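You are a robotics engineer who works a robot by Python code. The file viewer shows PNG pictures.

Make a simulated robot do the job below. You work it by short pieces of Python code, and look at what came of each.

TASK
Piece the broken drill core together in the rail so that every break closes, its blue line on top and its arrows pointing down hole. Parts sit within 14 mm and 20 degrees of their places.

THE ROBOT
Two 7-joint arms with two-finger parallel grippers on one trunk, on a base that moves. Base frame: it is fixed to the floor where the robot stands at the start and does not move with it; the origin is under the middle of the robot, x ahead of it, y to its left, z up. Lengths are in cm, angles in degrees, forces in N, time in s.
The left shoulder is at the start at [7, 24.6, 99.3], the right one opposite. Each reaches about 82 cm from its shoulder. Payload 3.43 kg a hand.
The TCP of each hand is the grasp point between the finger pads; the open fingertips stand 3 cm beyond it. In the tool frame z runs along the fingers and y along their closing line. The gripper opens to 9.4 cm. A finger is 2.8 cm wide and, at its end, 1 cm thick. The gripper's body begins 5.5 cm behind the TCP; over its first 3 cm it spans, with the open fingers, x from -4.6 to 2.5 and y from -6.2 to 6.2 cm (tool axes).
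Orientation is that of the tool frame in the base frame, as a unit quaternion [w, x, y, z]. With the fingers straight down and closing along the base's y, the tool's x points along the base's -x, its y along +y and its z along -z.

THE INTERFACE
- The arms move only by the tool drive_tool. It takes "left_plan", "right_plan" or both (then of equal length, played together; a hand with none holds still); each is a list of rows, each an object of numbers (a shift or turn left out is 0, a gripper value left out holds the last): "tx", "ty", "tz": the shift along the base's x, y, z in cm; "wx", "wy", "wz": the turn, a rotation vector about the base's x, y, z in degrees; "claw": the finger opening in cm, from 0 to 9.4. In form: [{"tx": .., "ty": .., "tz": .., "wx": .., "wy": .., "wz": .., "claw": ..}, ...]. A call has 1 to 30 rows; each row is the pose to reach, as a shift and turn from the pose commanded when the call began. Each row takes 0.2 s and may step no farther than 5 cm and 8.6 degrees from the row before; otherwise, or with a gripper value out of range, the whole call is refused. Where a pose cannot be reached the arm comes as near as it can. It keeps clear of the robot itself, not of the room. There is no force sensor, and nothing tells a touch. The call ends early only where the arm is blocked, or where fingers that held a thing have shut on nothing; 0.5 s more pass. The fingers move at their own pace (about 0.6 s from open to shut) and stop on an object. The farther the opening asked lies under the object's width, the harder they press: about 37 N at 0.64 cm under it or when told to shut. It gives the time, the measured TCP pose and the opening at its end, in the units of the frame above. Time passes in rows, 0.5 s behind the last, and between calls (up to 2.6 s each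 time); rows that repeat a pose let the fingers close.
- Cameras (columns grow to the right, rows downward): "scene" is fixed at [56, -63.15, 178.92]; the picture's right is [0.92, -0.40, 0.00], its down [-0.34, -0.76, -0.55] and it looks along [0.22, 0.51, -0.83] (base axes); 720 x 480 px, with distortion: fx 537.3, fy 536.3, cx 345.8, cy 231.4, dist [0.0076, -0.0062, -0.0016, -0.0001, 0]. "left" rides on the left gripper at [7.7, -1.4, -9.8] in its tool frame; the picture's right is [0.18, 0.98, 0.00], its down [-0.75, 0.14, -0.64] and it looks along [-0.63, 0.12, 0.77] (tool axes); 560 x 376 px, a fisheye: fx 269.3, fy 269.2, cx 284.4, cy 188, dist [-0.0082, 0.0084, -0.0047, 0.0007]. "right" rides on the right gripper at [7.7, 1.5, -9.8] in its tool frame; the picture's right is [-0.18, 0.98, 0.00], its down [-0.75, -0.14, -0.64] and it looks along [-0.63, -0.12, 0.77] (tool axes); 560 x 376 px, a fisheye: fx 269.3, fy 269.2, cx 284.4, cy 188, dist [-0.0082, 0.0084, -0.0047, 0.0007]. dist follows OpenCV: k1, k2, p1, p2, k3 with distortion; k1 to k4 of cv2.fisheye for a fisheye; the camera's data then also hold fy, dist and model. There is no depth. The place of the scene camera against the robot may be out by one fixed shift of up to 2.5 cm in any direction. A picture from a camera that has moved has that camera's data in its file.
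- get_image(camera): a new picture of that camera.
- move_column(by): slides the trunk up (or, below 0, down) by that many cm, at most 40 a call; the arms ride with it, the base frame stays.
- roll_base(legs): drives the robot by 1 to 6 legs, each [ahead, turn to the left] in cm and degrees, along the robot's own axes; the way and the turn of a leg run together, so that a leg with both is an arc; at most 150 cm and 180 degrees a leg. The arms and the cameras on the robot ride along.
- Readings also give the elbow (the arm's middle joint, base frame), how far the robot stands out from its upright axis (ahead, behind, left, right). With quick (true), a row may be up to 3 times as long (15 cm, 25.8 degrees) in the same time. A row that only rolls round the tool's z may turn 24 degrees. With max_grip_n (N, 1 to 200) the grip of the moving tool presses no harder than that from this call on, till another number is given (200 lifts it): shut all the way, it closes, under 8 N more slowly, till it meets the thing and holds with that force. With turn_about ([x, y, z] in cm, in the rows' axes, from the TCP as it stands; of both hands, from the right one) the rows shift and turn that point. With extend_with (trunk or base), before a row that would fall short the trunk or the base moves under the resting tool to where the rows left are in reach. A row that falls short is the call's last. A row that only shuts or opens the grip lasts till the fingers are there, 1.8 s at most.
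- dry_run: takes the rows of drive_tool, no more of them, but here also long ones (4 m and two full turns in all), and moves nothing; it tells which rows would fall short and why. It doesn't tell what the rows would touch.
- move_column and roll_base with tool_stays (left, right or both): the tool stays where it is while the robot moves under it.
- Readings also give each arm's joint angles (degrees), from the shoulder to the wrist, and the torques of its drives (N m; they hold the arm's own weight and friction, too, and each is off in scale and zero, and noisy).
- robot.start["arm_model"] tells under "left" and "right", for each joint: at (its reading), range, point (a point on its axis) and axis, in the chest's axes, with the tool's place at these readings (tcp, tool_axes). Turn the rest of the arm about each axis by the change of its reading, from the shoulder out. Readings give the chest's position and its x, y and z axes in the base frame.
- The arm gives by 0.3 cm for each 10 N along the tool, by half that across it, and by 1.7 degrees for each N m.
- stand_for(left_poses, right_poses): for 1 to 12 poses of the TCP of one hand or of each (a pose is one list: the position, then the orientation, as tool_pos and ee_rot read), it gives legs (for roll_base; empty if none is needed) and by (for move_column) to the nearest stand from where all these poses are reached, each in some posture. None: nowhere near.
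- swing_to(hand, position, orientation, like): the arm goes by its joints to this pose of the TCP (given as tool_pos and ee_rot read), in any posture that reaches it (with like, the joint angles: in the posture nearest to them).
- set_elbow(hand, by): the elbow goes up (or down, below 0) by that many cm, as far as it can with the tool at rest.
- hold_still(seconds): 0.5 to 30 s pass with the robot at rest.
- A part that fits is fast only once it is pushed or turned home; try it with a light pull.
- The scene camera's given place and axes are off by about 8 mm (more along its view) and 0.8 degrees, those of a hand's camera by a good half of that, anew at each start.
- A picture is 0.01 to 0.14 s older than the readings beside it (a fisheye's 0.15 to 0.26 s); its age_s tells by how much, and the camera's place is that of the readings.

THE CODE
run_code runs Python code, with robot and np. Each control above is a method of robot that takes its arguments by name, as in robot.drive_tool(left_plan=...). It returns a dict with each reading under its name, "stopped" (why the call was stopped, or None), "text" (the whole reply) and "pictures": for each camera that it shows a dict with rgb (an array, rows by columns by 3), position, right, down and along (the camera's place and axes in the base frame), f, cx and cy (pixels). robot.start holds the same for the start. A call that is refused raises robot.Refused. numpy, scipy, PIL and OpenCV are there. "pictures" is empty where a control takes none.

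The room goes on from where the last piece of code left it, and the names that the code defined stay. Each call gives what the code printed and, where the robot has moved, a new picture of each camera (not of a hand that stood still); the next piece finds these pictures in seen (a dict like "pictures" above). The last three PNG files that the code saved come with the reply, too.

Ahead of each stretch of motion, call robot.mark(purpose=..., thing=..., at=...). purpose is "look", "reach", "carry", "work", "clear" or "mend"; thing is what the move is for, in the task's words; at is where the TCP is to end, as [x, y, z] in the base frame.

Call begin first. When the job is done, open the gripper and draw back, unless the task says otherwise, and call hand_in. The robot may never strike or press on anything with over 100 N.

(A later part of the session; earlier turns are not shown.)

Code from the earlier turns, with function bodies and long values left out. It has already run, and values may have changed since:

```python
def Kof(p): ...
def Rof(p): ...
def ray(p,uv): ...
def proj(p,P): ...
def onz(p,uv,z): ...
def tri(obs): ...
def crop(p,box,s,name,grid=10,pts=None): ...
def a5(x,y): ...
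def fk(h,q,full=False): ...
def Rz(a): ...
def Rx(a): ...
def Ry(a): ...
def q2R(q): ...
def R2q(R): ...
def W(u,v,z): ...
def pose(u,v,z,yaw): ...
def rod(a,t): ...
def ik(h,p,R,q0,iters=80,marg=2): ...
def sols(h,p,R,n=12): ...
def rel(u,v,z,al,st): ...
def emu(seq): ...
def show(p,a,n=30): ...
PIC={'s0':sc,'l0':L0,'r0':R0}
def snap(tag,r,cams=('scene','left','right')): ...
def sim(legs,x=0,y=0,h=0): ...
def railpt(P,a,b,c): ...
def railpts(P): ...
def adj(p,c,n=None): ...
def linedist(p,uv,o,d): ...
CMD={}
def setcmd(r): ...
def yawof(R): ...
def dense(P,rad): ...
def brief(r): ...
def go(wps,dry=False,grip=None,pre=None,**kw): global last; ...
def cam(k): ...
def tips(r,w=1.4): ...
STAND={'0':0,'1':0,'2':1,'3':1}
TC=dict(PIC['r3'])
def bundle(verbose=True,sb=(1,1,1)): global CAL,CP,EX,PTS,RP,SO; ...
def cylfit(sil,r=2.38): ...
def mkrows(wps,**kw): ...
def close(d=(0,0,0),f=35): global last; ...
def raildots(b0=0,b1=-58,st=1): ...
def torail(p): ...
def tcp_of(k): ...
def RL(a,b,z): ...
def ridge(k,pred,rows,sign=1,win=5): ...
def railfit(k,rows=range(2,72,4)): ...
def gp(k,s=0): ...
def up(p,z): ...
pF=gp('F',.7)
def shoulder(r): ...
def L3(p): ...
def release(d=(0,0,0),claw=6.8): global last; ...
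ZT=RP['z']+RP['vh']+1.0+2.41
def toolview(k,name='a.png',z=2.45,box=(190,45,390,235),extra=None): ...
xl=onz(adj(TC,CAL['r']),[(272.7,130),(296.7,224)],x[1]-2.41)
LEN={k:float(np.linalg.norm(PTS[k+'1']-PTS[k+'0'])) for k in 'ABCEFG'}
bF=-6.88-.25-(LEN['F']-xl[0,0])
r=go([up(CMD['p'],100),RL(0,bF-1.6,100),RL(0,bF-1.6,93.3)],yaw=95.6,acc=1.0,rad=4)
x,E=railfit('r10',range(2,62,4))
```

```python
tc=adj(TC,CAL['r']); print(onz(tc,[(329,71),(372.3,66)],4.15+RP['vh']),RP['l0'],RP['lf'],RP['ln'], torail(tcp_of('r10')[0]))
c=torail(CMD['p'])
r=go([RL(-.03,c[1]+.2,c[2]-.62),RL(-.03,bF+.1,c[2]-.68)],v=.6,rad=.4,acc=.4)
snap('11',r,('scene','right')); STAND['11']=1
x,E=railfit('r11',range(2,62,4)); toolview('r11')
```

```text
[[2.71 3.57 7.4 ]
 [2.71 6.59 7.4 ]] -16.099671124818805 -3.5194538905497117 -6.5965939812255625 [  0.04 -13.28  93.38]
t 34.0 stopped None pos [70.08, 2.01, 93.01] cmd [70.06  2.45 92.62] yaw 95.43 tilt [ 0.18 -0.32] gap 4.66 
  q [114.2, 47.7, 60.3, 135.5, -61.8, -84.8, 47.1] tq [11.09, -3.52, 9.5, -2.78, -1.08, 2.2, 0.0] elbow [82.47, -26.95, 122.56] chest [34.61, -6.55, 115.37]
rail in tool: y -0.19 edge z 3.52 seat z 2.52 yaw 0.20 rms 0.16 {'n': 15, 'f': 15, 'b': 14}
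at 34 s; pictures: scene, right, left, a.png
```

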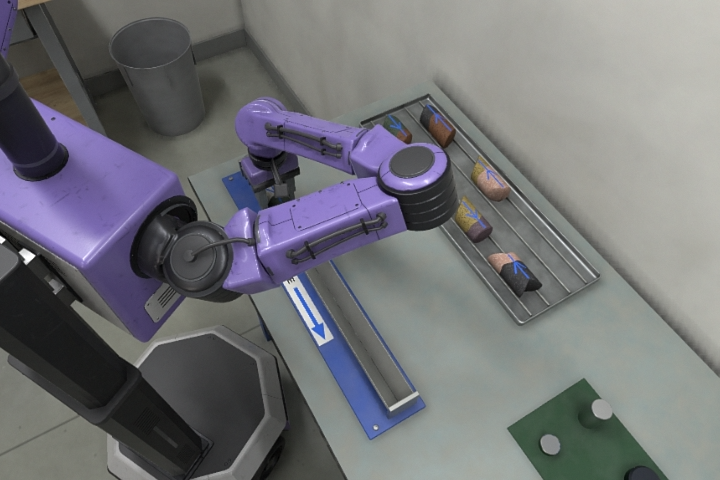

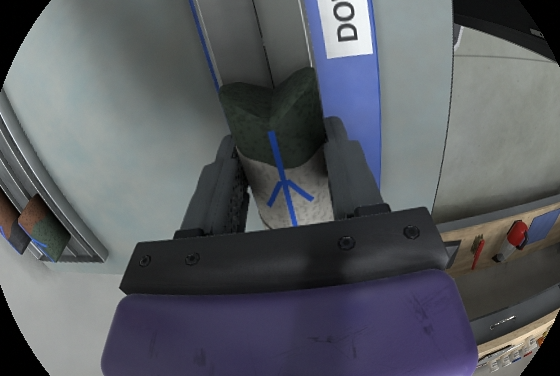

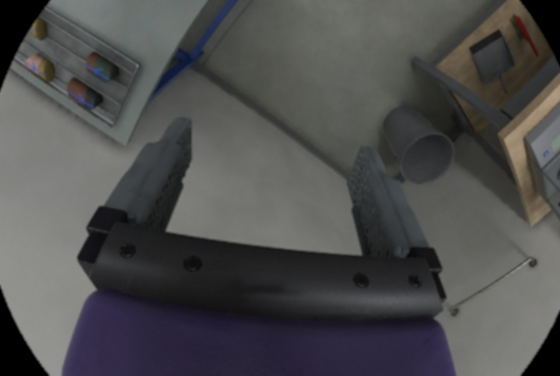

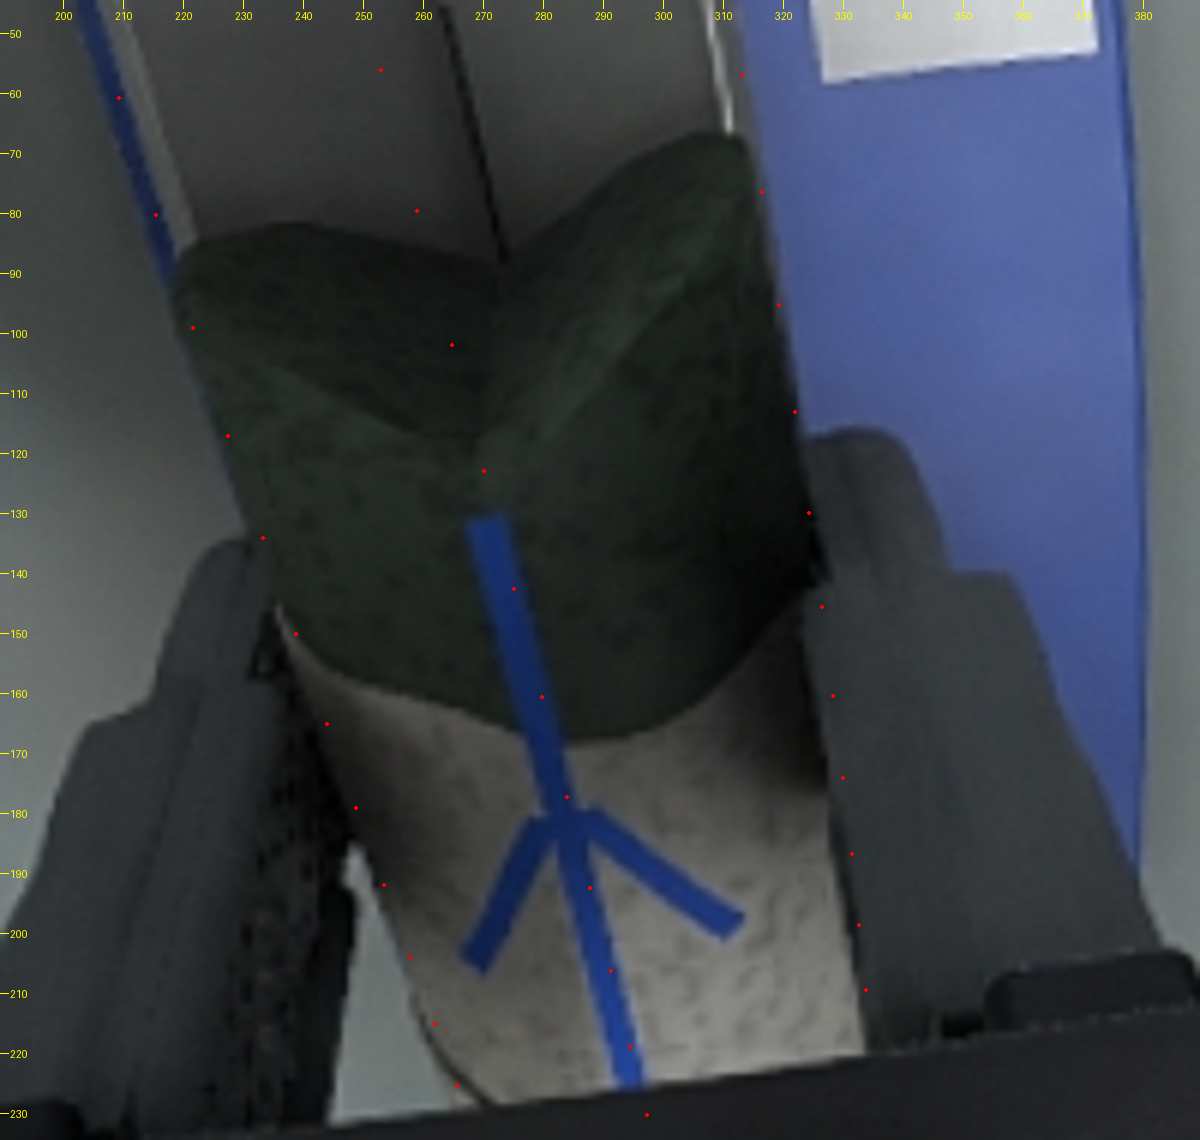

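```python
robot.mark(purpose='clear',thing='white-green core piece',at=L3(up(CMD['p'],100)))
r=release()
snap('12',r,('scene','right')); STAND['12']=1
x,E=railfit('r12',range(2,58,4)); toolview('r12','b.png',box=(190,35,390,235))
pA=gp('A',.4)
robot.mark(purpose='reach',thing='green-brown core piece',at=L3(pA))
r=go([up(CMD['p'],100),up(pA,99),pA],yaw=95.55,acc=1.2,rad=4.5)
snap('13',r,('scene','right')); STAND['13']=1
toolview('r13')
crop(PIC['s13'],(215,130,325,240),10,'c.png',10)
```

```text
t 35.0 stopped None pos [70.01, 2.51, 92.74] cmd [70.06  2.45 92.62] yaw 95.43 tilt [-0.15 -0.17] gap 6.79 
  q [113.5, 47.4, 60.4, 135.0, -62.4, -83.9, 46.7] tq [11.53, -0.44, 7.4, -0.77, 0.04, -0.04, -0.05] elbow [82.4, -26.72, 122.62] chest [34.58, -6.26, 115.32]
rail in tool: y -0.18 edge z 3.17 seat z 2.17 yaw 0.19 rms 0.23 {'n': 14, 'f': 14, 'b': 14}
t 38.3 stopped None pos [101.67, 10.0, 90.76] cmd [101.6    9.93  90.7 ] yaw 95.59 tilt [ 0. -0.] gap 6.79 
  q [94.9, 30.3, 69.3, 58.0, -49.1, -92.0, -7.6] tq [20.82, 0.24, 7.31, -1.82, -0.1, 0.06, 0.0] elbow [82.85, -16.87, 116.61] chest [34.58, -6.3, 115.34]
at 38 s; pictures: scene, right, left, b.png, a.png, c.png
```

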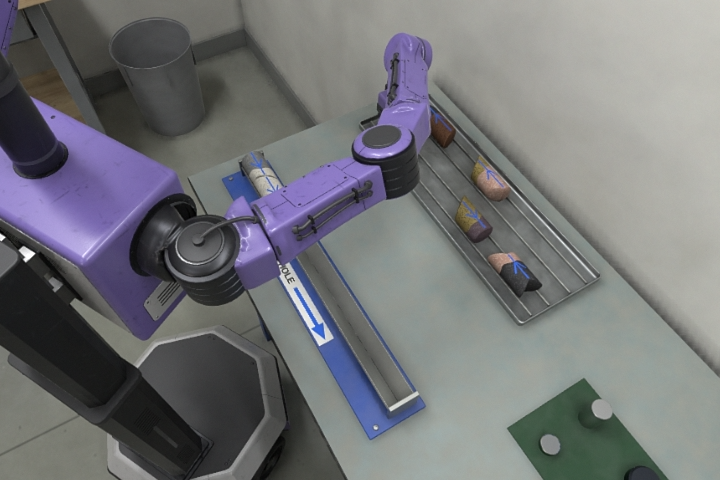

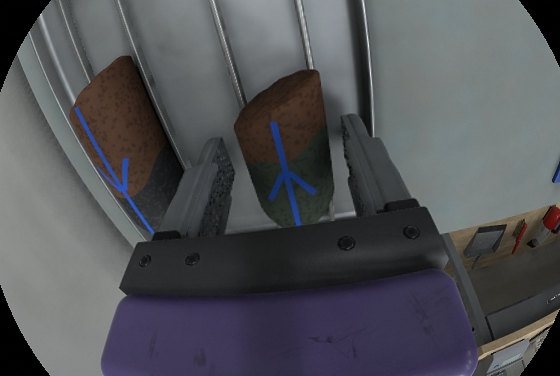

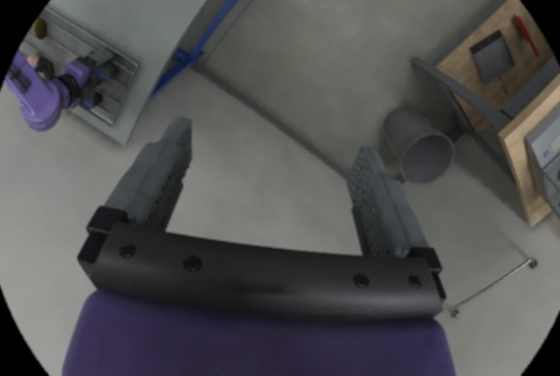

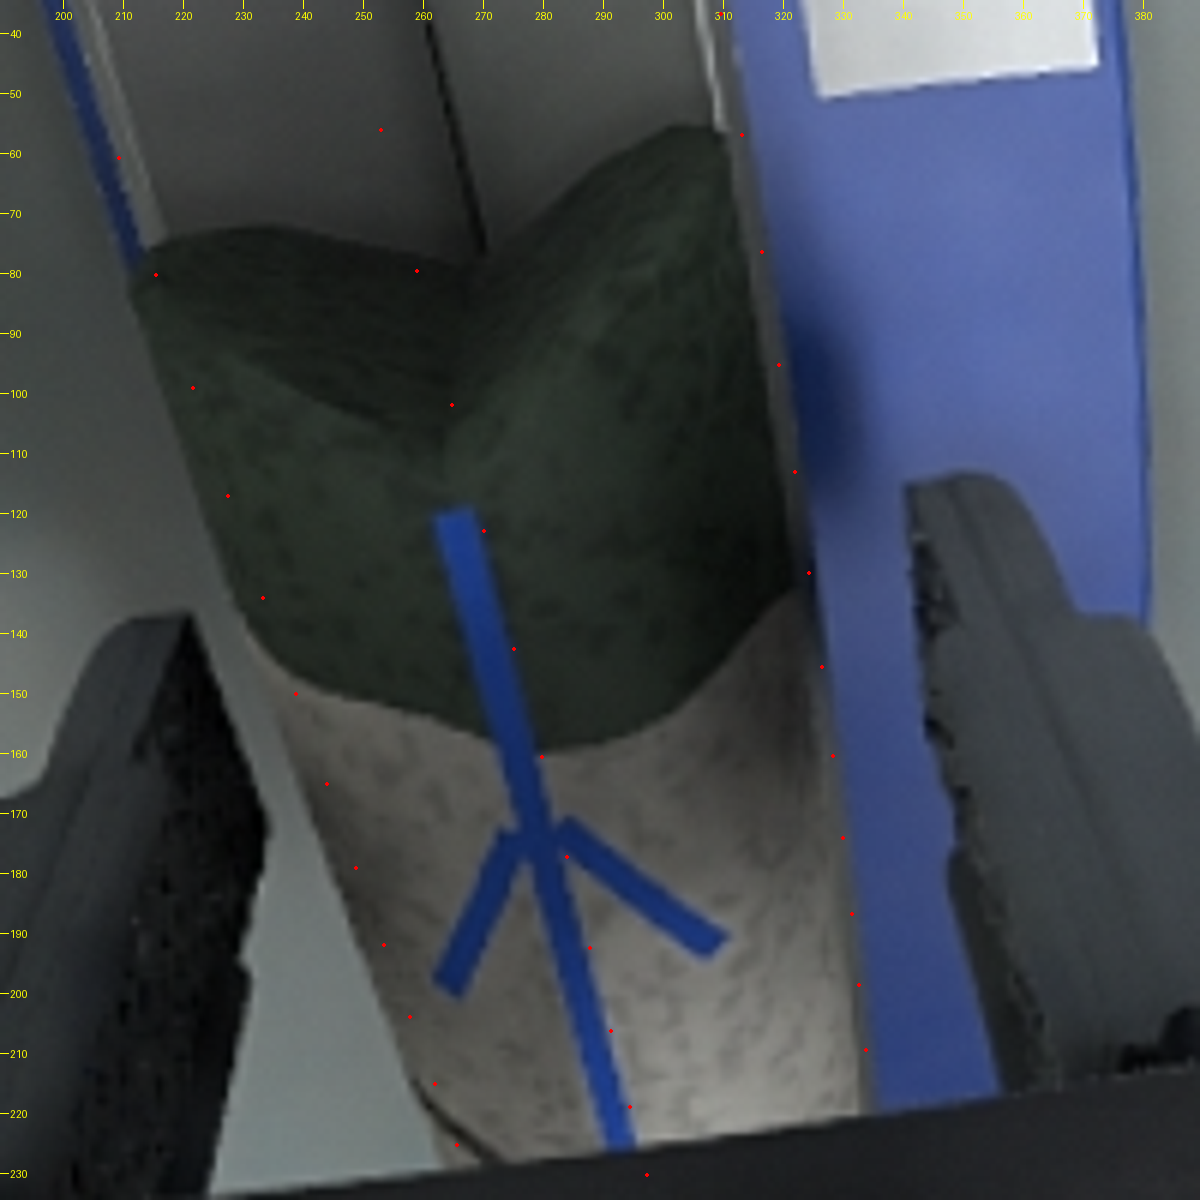

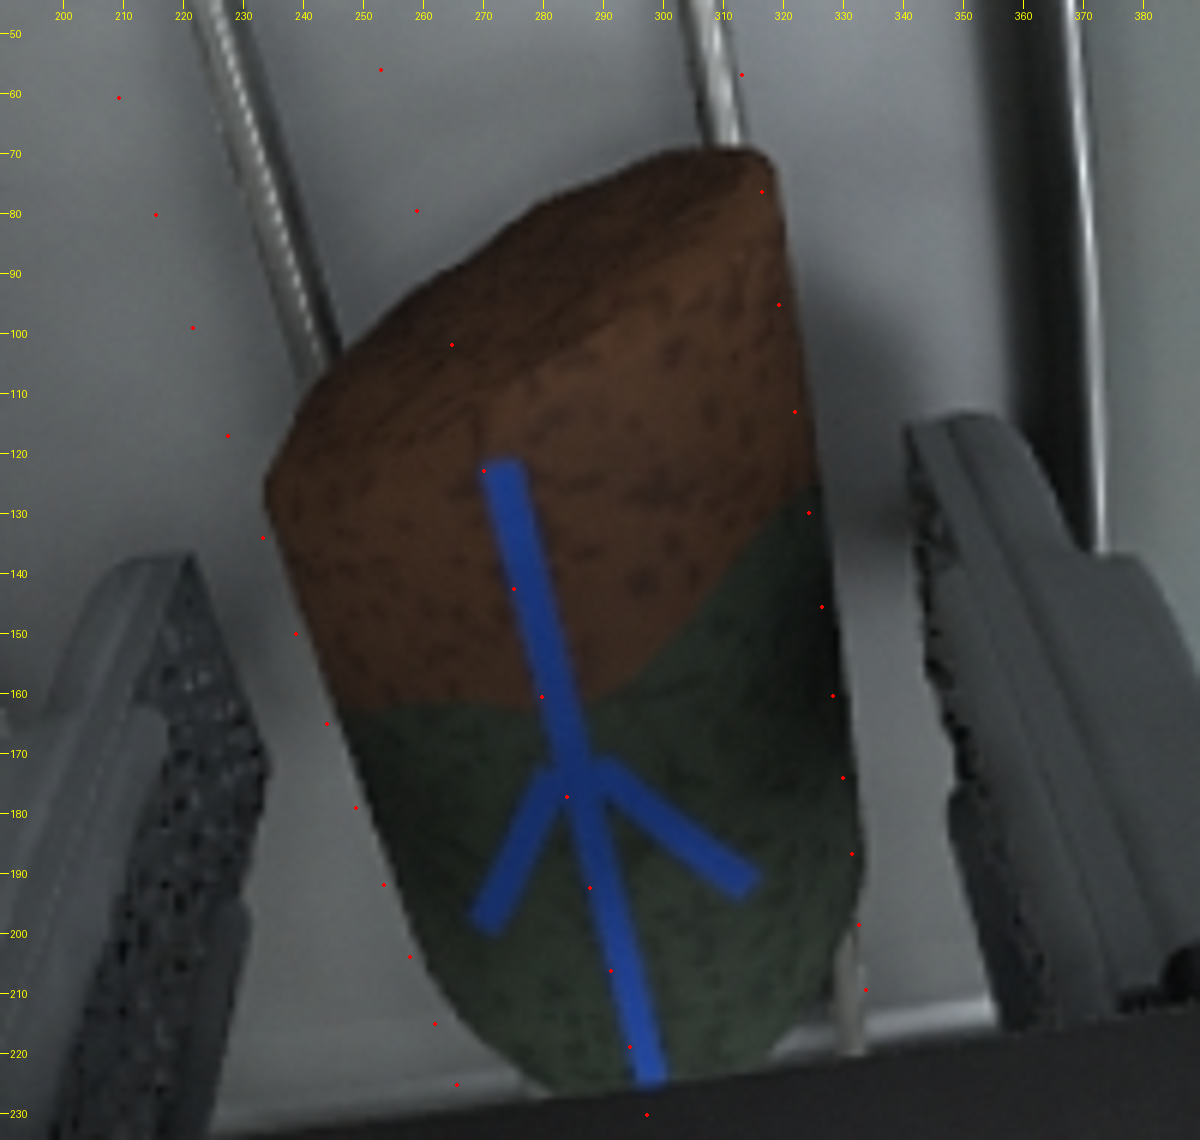

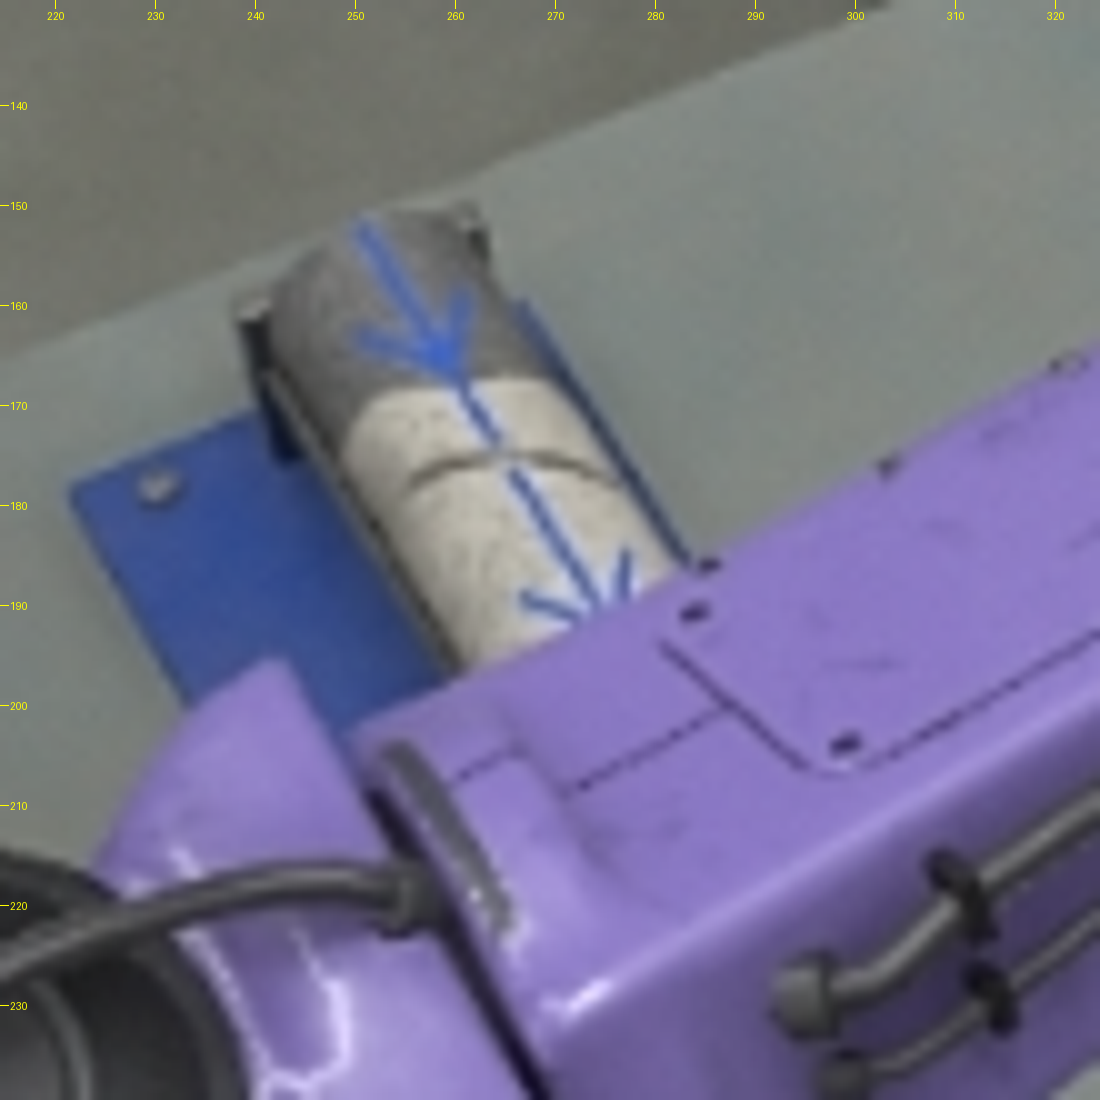

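```python
x=cylfit([(236.3,135),(241.3,150),(246.5,165),(251,179),(255.5,192),(319.8,80),(322.2,95),(327,130),(330.7,160.5),(332.5,180)])
xl=onz(tc,[(272.7,121),(298,224)],x[1]-2.41); print(xl); zA=x[1]
eF=torail(onz(cam('r12'),[(264.7,119.2)],ZT)[0]); print('F end',eF,onz(tc,[(264.7,119.2)],2.2-2.41),onz(tc,[(325.6,51.3),(372.5,45.3)],3.2+RP['vh']))
r=close(np.array([-.2,-.02,0]))
assert 4.4<r['right_finger_gap']<4.9
bA=-14.85-.55-(LEN['A']-xl[0,0]); print(bA)
def before_turn(p,ang):
    c=np.array(last['chest position'],float); c[2]=0; return c+Rz(-ang)@(np.array(p)-c)
def turn(ang):
    global last
    r0=last; r=robot.roll_base(legs=[[0,float(ang)]]); last=r
    A0,A1=np.array(r0['chest axes']),np.array(r['chest axes']); d=np.degrees(np.arctan2(A1[0,1],A1[0,0])-np.arctan2(A0[0,1],A0[0,0]))
    c0=np.array(r0['chest position'])*[1,1,0]; c1=np.array(r['chest position'])*[1,1,0]
    CMD['p']=c1+Rz(d)@(CMD['p']-c0); CMD['R']=Rz(d)@CMD['R']; print('turned',d,r['robot x, y, heading']); brief(r)
    if r['stopped']: raise RuntimeError(r['stopped'])
    return r
robot.mark(purpose='carry',thing='green-brown core piece',at=L3(RL(0,bA,92.95)))
r=go([up(CMD['p'],100),before_turn(RL(0,bA-1.5,100),-15)],yaw=95.6+15,acc=1.0,rad=4,y0=5)
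r=turn(-15)
snap('14',r,('scene','right')); STAND['14']=2
x,E=railfit('r14',range(2,62,4)); toolview('r14',extra=raildots(),box=(190,0,390,235))
```

```text
y 0.13 z 2.46 yaw 0.23 pitch 0.08 [ 0.   -0.   -0.01  0.01  0.   -0.01  0.    0.01  0.01 -0.01  0.  ]
[[ 3.07  0.13  0.05]
 [-3.46  0.12  0.05]]
F end [  0.17 -14.82  92.83] [[ 3.34 -0.14 -0.21]] [[4.32 3.43 6.45]
 [4.38 6.46 6.45]]
t 39.5 stopped None pos [101.42, 9.99, 90.65] cmd [101.4    9.91  90.7 ] yaw 95.51 tilt [ 0. -0.] gap 4.67 
  q [95.2, 30.7, 69.1, 59.1, -49.3, -91.6, -7.0] tq [19.46, -0.65, 7.55, -1.94, 0.04, -0.14, -0.06] elbow [83.08, -17.59, 116.77] chest [34.59, -6.29, 115.34]
-19.64704930016038
t 42.6 stopped None pos [70.29, 2.68, 100.02] cmd [ 69.95   2.49 100.  ] yaw 110.52 tilt [-0.2  -0.28] gap 4.67 
  q [121.7, 49.7, 67.2, 134.7, -45.8, -93.1, 31.8] tq [11.82, -1.43, 8.49, -2.93, 0.1, -0.06, -0.06] elbow [81.15, -28.47, 125.3] chest [34.61, -6.25, 115.29]
turned -15.074994049728184 [34.63, -6.34, 20.1]
t 44.6 stopped None pos [71.17, -6.86, 99.97] cmd [ 70.98  -6.97 100.  ] yaw 95.35 tilt [-0.01  0.16] gap 4.67 
  q [121.8, 49.8, 67.3, 135.1, -46.2, -92.9, 32.0] tq [12.41, -1.61, 8.31, -2.49, 0.0, 0.01, -0.02] elbow [73.39, -40.04, 125.14] chest [34.59, -6.22, 115.29]
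rail in tool: y 0.06 edge z 10.51 seat z 9.51 yaw 0.17 rms 0.22 {'n': 15, 'f': 15, 'b': 15}
at 45 s; pictures: scene, right, left, a.png
```

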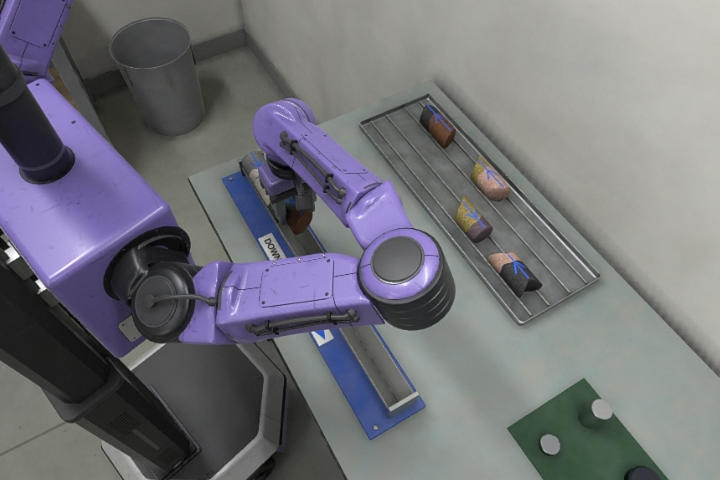

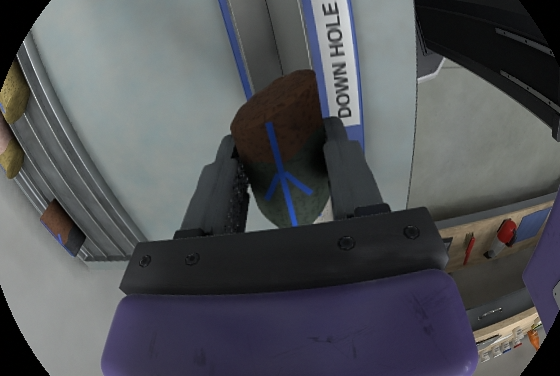

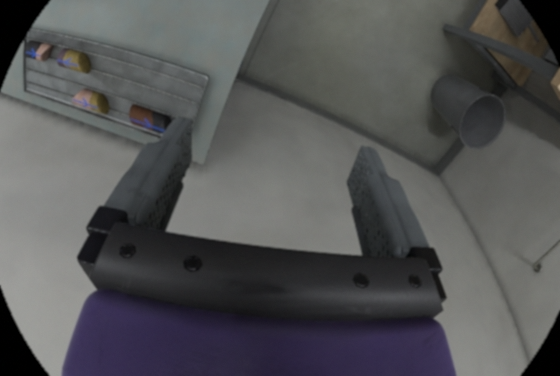

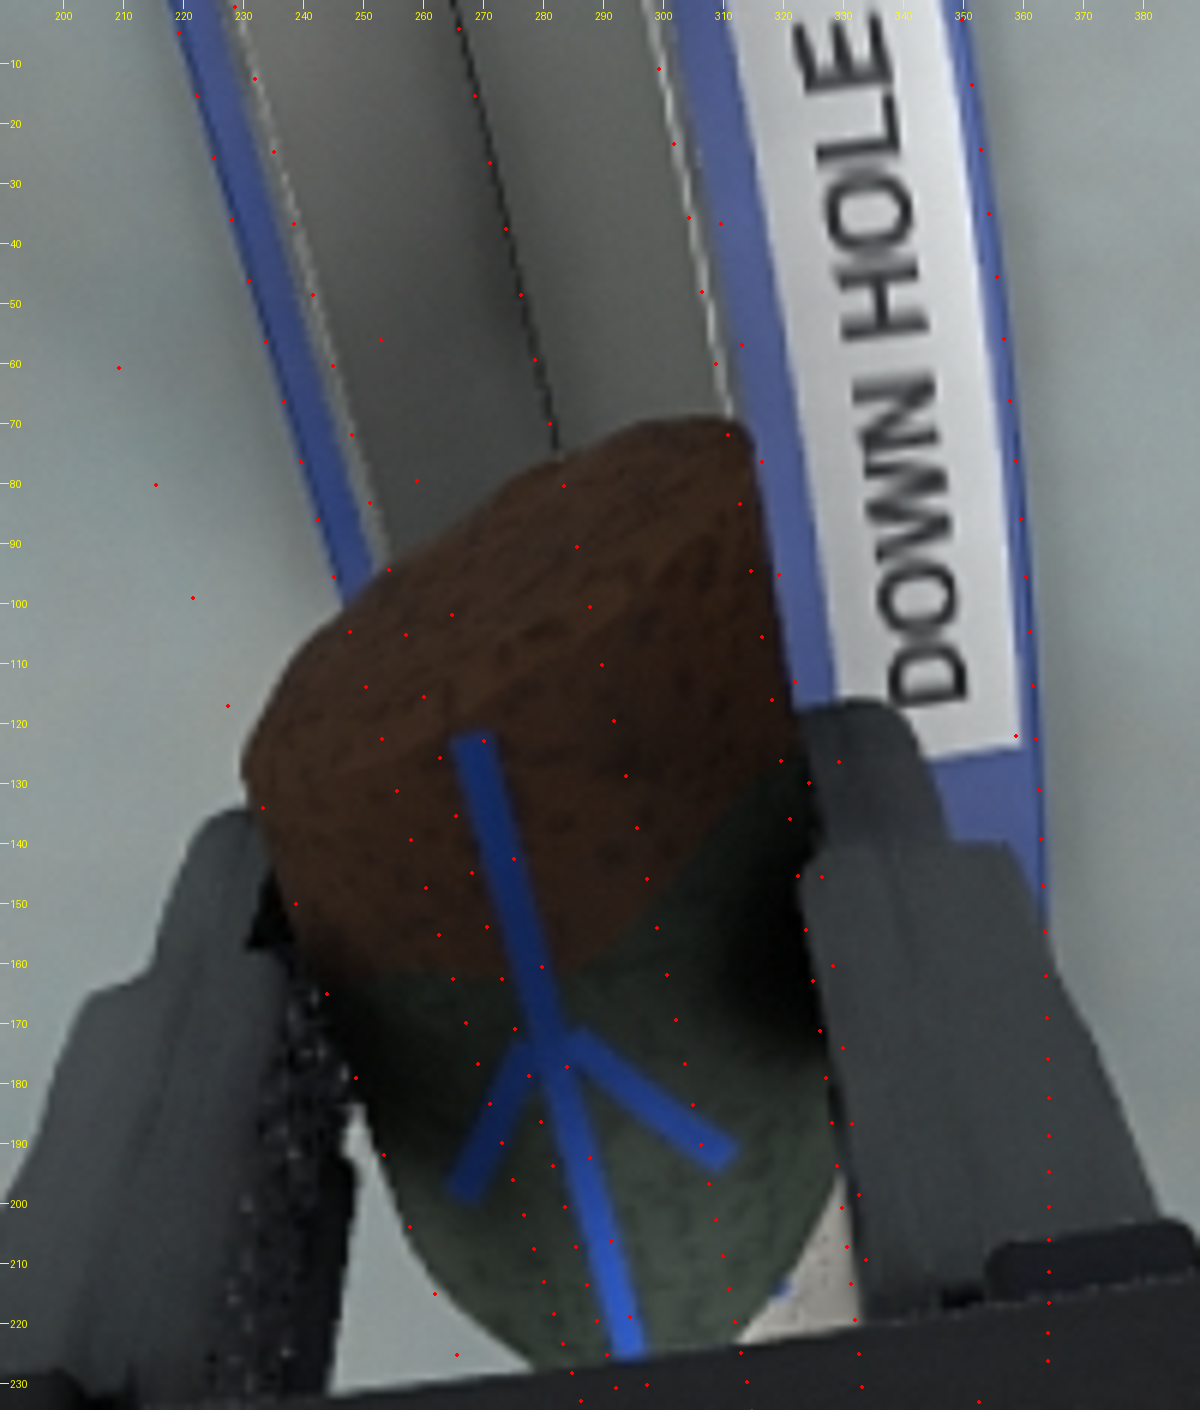

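```python
xl_=onz(tc,[(359.6,123.8)],10.53+RP['vh'])[0]; sl=-4.25-(xl_[0]-1.0)-.7; c=torail(CMD['p']); print(xl_,sl,c,torail(last['right_tool_pos']))
assert .7<sl<1.9
r=go([RL(c[0]-.16,c[1],c[2]-6.95),RL(c[0]-.16,c[1]+sl+.15,c[2]-7.05)],yaw=95.6,v=1.8,rad=.6,acc=.45)
snap('15',r,('scene','right')); STAND['15']=2
x,E=railfit('r15',range(2,62,4)); toolview('r15',box=(190,20,390,235))
crop(PIC['s15'],(235,150,345,260),10,'c.png',10)
```

```text
[-5.08  6.71 13.78] 1.1290061836666656 [ -0.03 -21.16 100.  ] [  0.16 -21.06  99.97]
t 46.8 stopped None pos [70.88, -5.76, 92.94] cmd [70.7  -5.72 92.95] yaw 95.43 tilt [0.16 0.01] gap 4.67 
  q [112.1, 45.1, 63.1, 133.9, -61.5, -85.1, 33.9] tq [12.97, -1.19, 8.5, -0.82, 0.2, 0.38, 0.04] elbow [75.93, -36.69, 122.34] chest [34.61, -6.27, 115.26]
rail in tool: y -0.19 edge z 3.47 seat z 2.47 yaw 0.20 rms 3.21 {'n': 15, 'f': 8, 'b': 15}
at 47 s; pictures: scene, right, a.png, c.png
```

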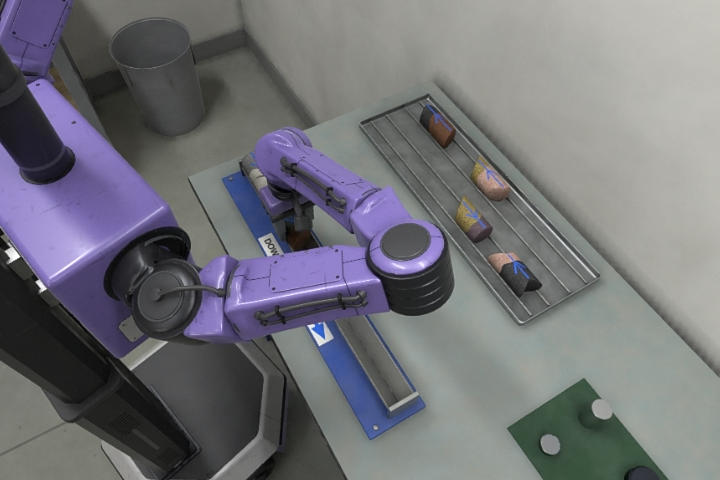

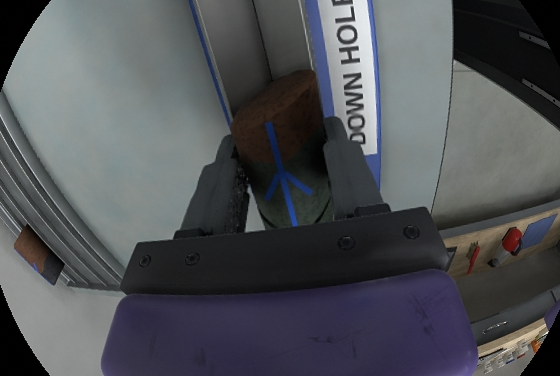

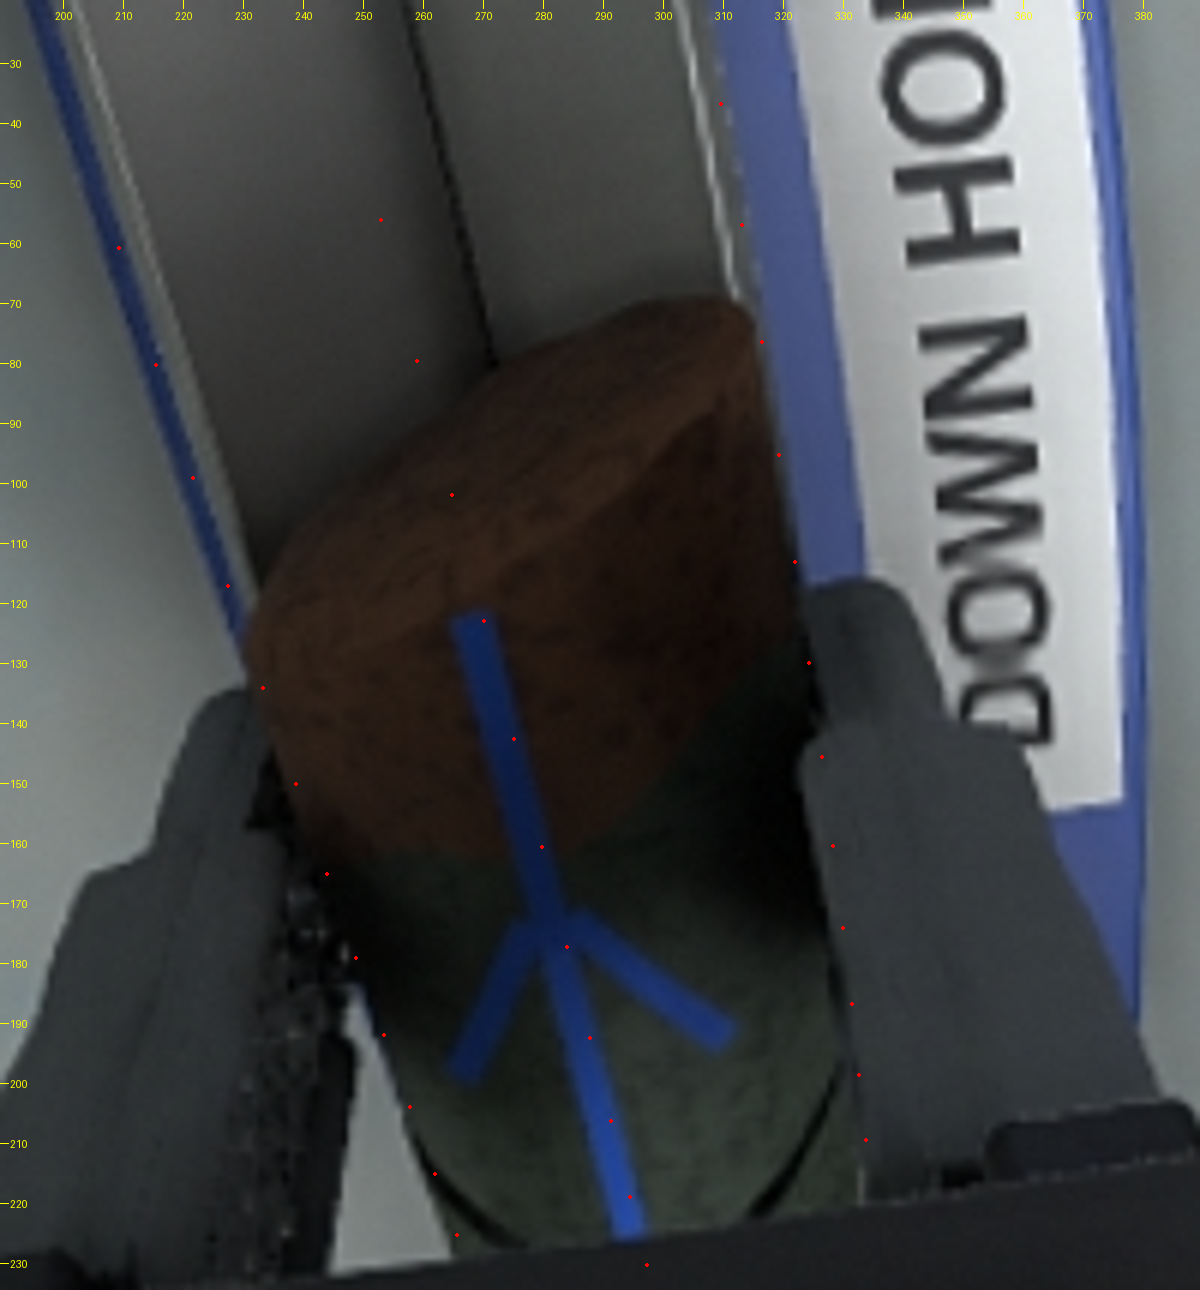

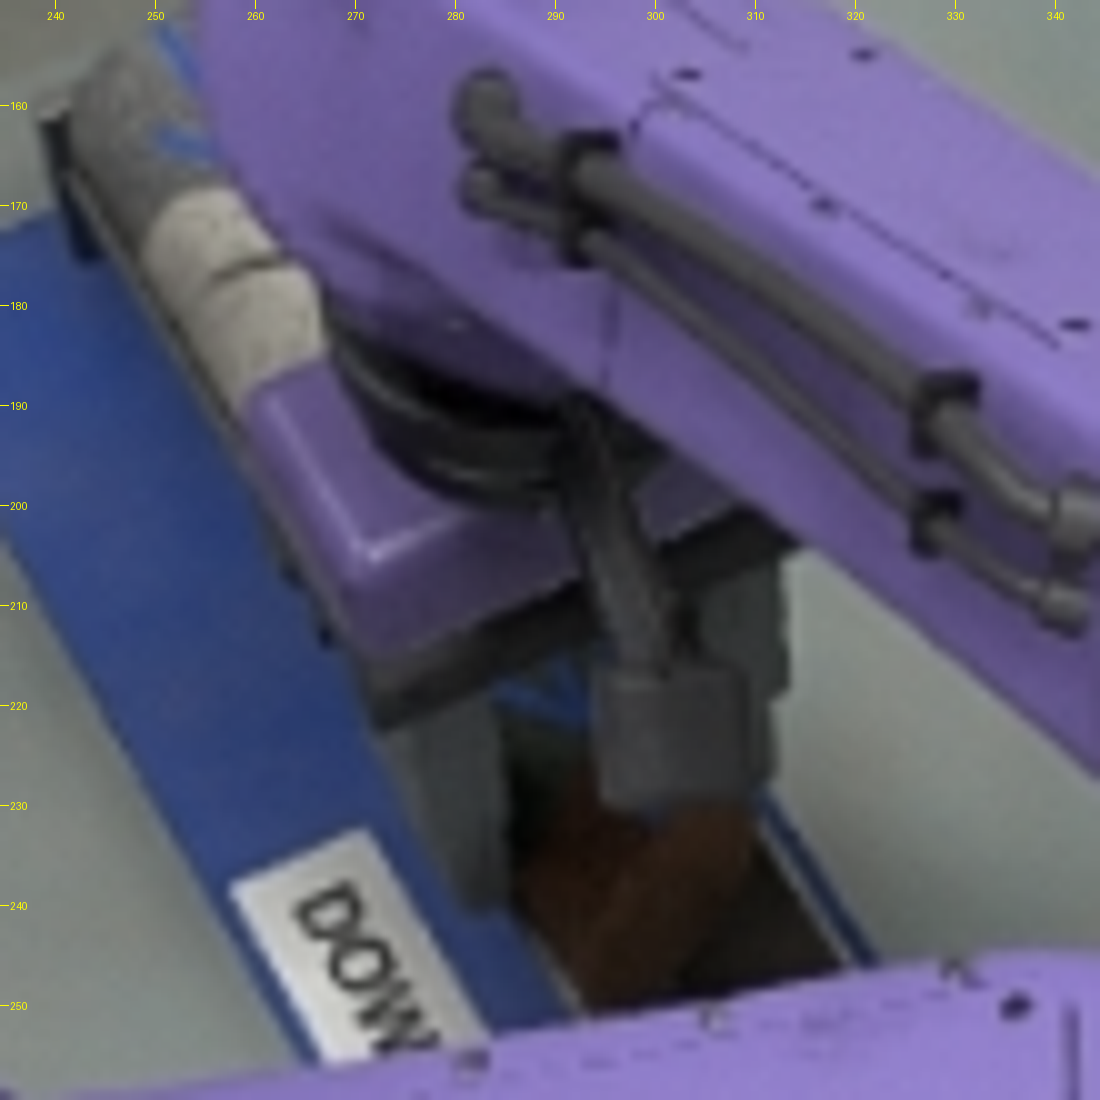

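```python
def nudge(d):
    global last
    d=Rz(RP['th'])@np.array(d,float); b=dict(zip(('tx','ty','tz'),L3(d)))
    r=robot.drive_tool(right_plan=[b]); CMD['p']=CMD['p']+d; last=r; brief(r); return r
robot.mark(purpose='work',thing='green-brown core piece',at=L3(CMD['p']+[0,.3,0]))
r=nudge((.08,.3,0))
snap('16',r,('scene','right')); STAND['16']=2
toolview('r16',box=(190,20,390,235))
```

```text
t 47.3 stopped None pos [70.9, -5.64, 93.05] cmd [70.75 -5.41 92.95] yaw 95.43 tilt [ 0.08 -0.08] gap 4.67 
  q [112.0, 44.6, 63.2, 133.4, -61.3, -85.0, 33.7] tq [12.53, -2.23, 9.56, -1.04, -0.02, 1.11, 0.06] elbow [75.95, -37.16, 122.24] chest [34.55, -6.5, 115.26]
at 47 s; pictures: scene, a.png
```

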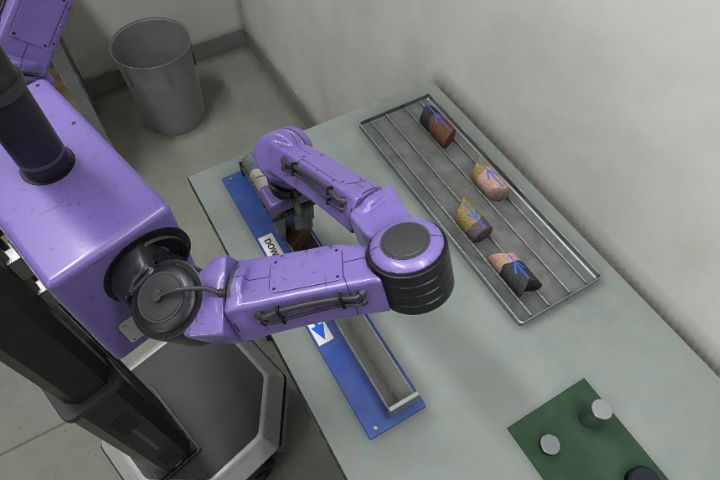

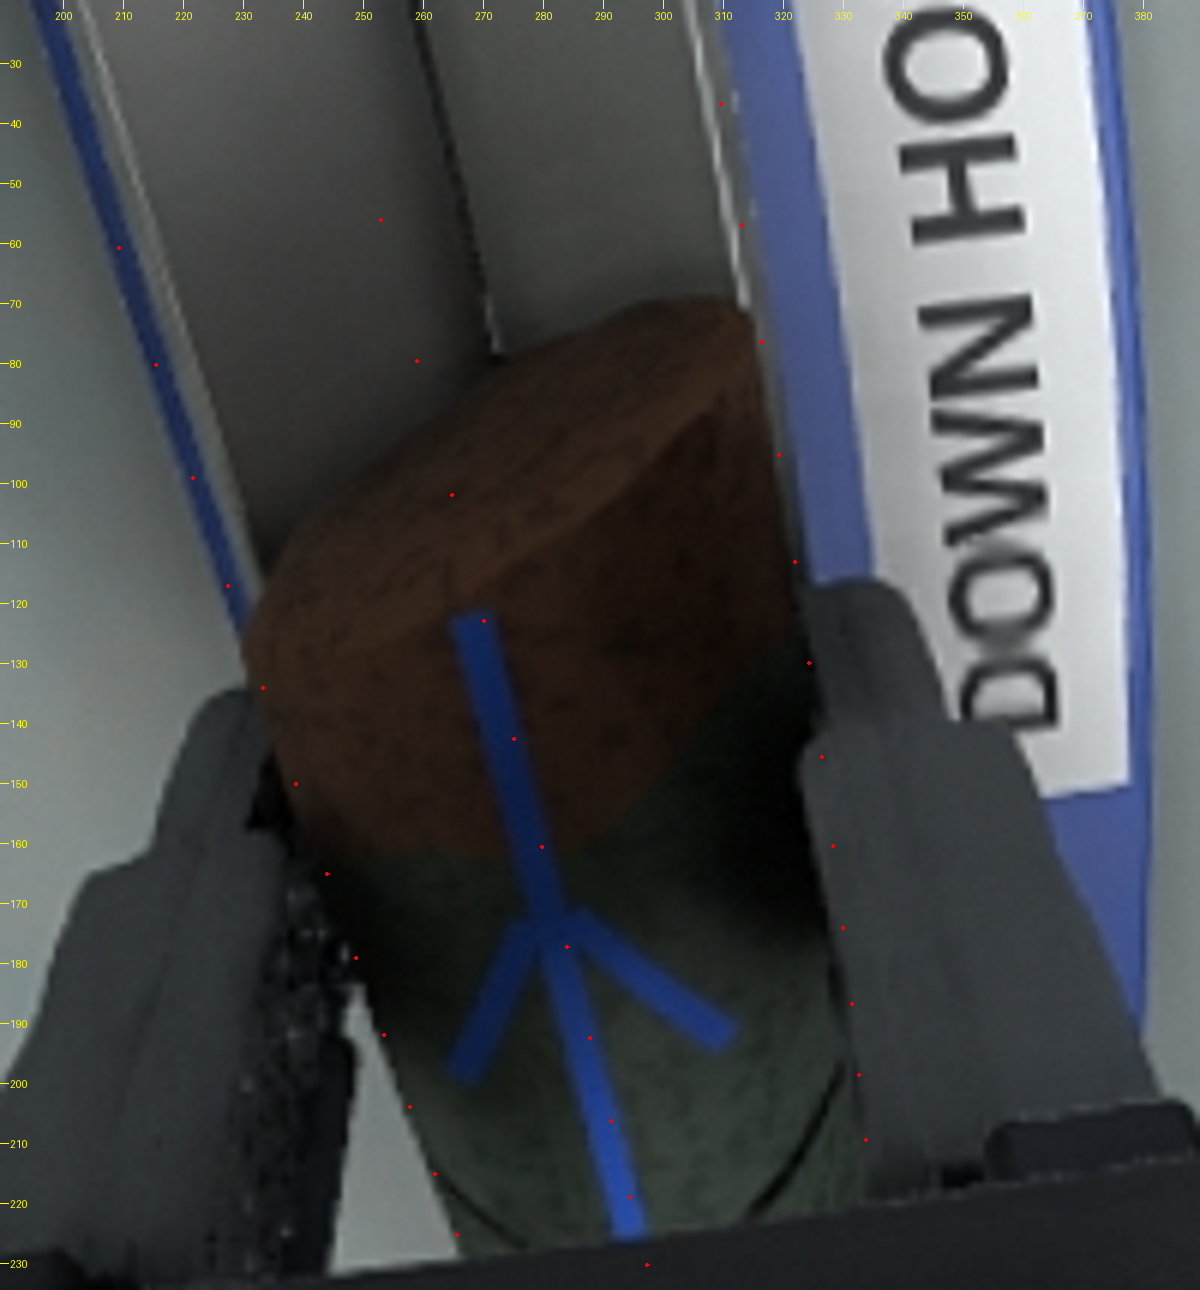

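```python
robot.mark(purpose='clear',thing='green-brown core piece',at=L3(up(CMD['p'],100)))
r=release()
snap('17',r,('scene','right')); STAND['17']=2
x,E=railfit('r17',range(2,58,4)); toolview('r17','b.png',box=(190,35,390,235))
pB=gp('B',-.5); print(pB)
r=go([up(CMD['p'],100)],acc=1.6)
robot.mark(purpose='reach',thing='brown-black core piece',at=L3(pB))
r=turn(26)
snap('18',r,('scene','right')); STAND['18']=3
print(np.linalg.norm(pB+[0,0,19]-shoulder(last)))
r=go([up(pB,99),pB],yaw=95.55,acc=1.2,rad=4.5,y1=6)
snap('19',r,('scene','right')); STAND['19']=3
toolview('r19',box=(190,15,390,235))
crop(PIC['r18'],(190,35,390,235),6,'c.png')
```

```text
t 48.1 stopped None pos [70.85, -5.25, 93.0] cmd [70.75 -5.41 92.95] yaw 95.43 tilt [ 0.08 -0.08] gap 6.79 
  q [111.9, 44.2, 63.2, 133.2, -61.4, -84.9, 33.9] tq [11.8, -0.27, 7.53, -0.69, -0.03, 0.01, -0.06] elbow [76.48, -36.84, 122.28] chest [34.58, -6.29, 115.32]
rail in tool: y -0.16 edge z 3.52 seat z 2.52 yaw 0.20 rms 0.2 {'n': 14, 'f': 14, 'b': 14}
[111.23   8.36  90.7 ]
t 49.4 stopped None pos [70.79, -5.13, 100.09] cmd [ 70.75  -5.41 100.  ] yaw 95.43 tilt [ 0. -0.] gap 6.79 
  q [121.1, 45.6, 68.3, 133.1, -45.9, -91.8, 33.3] tq [12.11, -1.39, 7.56, -2.68, 0.07, -0.1, 0.01] elbow [74.31, -37.86, 126.07] chest [34.56, -6.25, 115.37]
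turned 26.20422151522898 [34.6, -6.61, 46.7]
t 51.3 stopped None pos [66.59, 10.65, 100.0] cmd [ 66.72  10.45 100.  ] yaw 121.75 tilt [ 0. -0.] gap 6.79 
  q [121.1, 45.6, 68.2, 133.0, -45.9, -91.7, 33.2] tq [11.95, -0.55, 7.43, -2.19, -0.05, 0.01, -0.07] elbow [84.36, -17.1, 126.02] chest [34.62, -6.29, 115.37]
60.43973579418273
t 55.3 stopped None pos [111.18, 8.45, 90.67] cmd [111.23   8.36  90.7 ] yaw 95.59 tilt [0.08 0.08] gap 6.79 
  q [94.4, 40.8, 64.8, 42.1, -43.2, -92.8, -23.1] tq [19.02, -1.24, 5.97, -2.91, 0.0, -0.02, -0.04] elbow [85.73, -13.29, 115.78] chest [34.59, -6.24, 115.35]
at 55 s; pictures: scene, right, left, b.png, a.png, c.png
```

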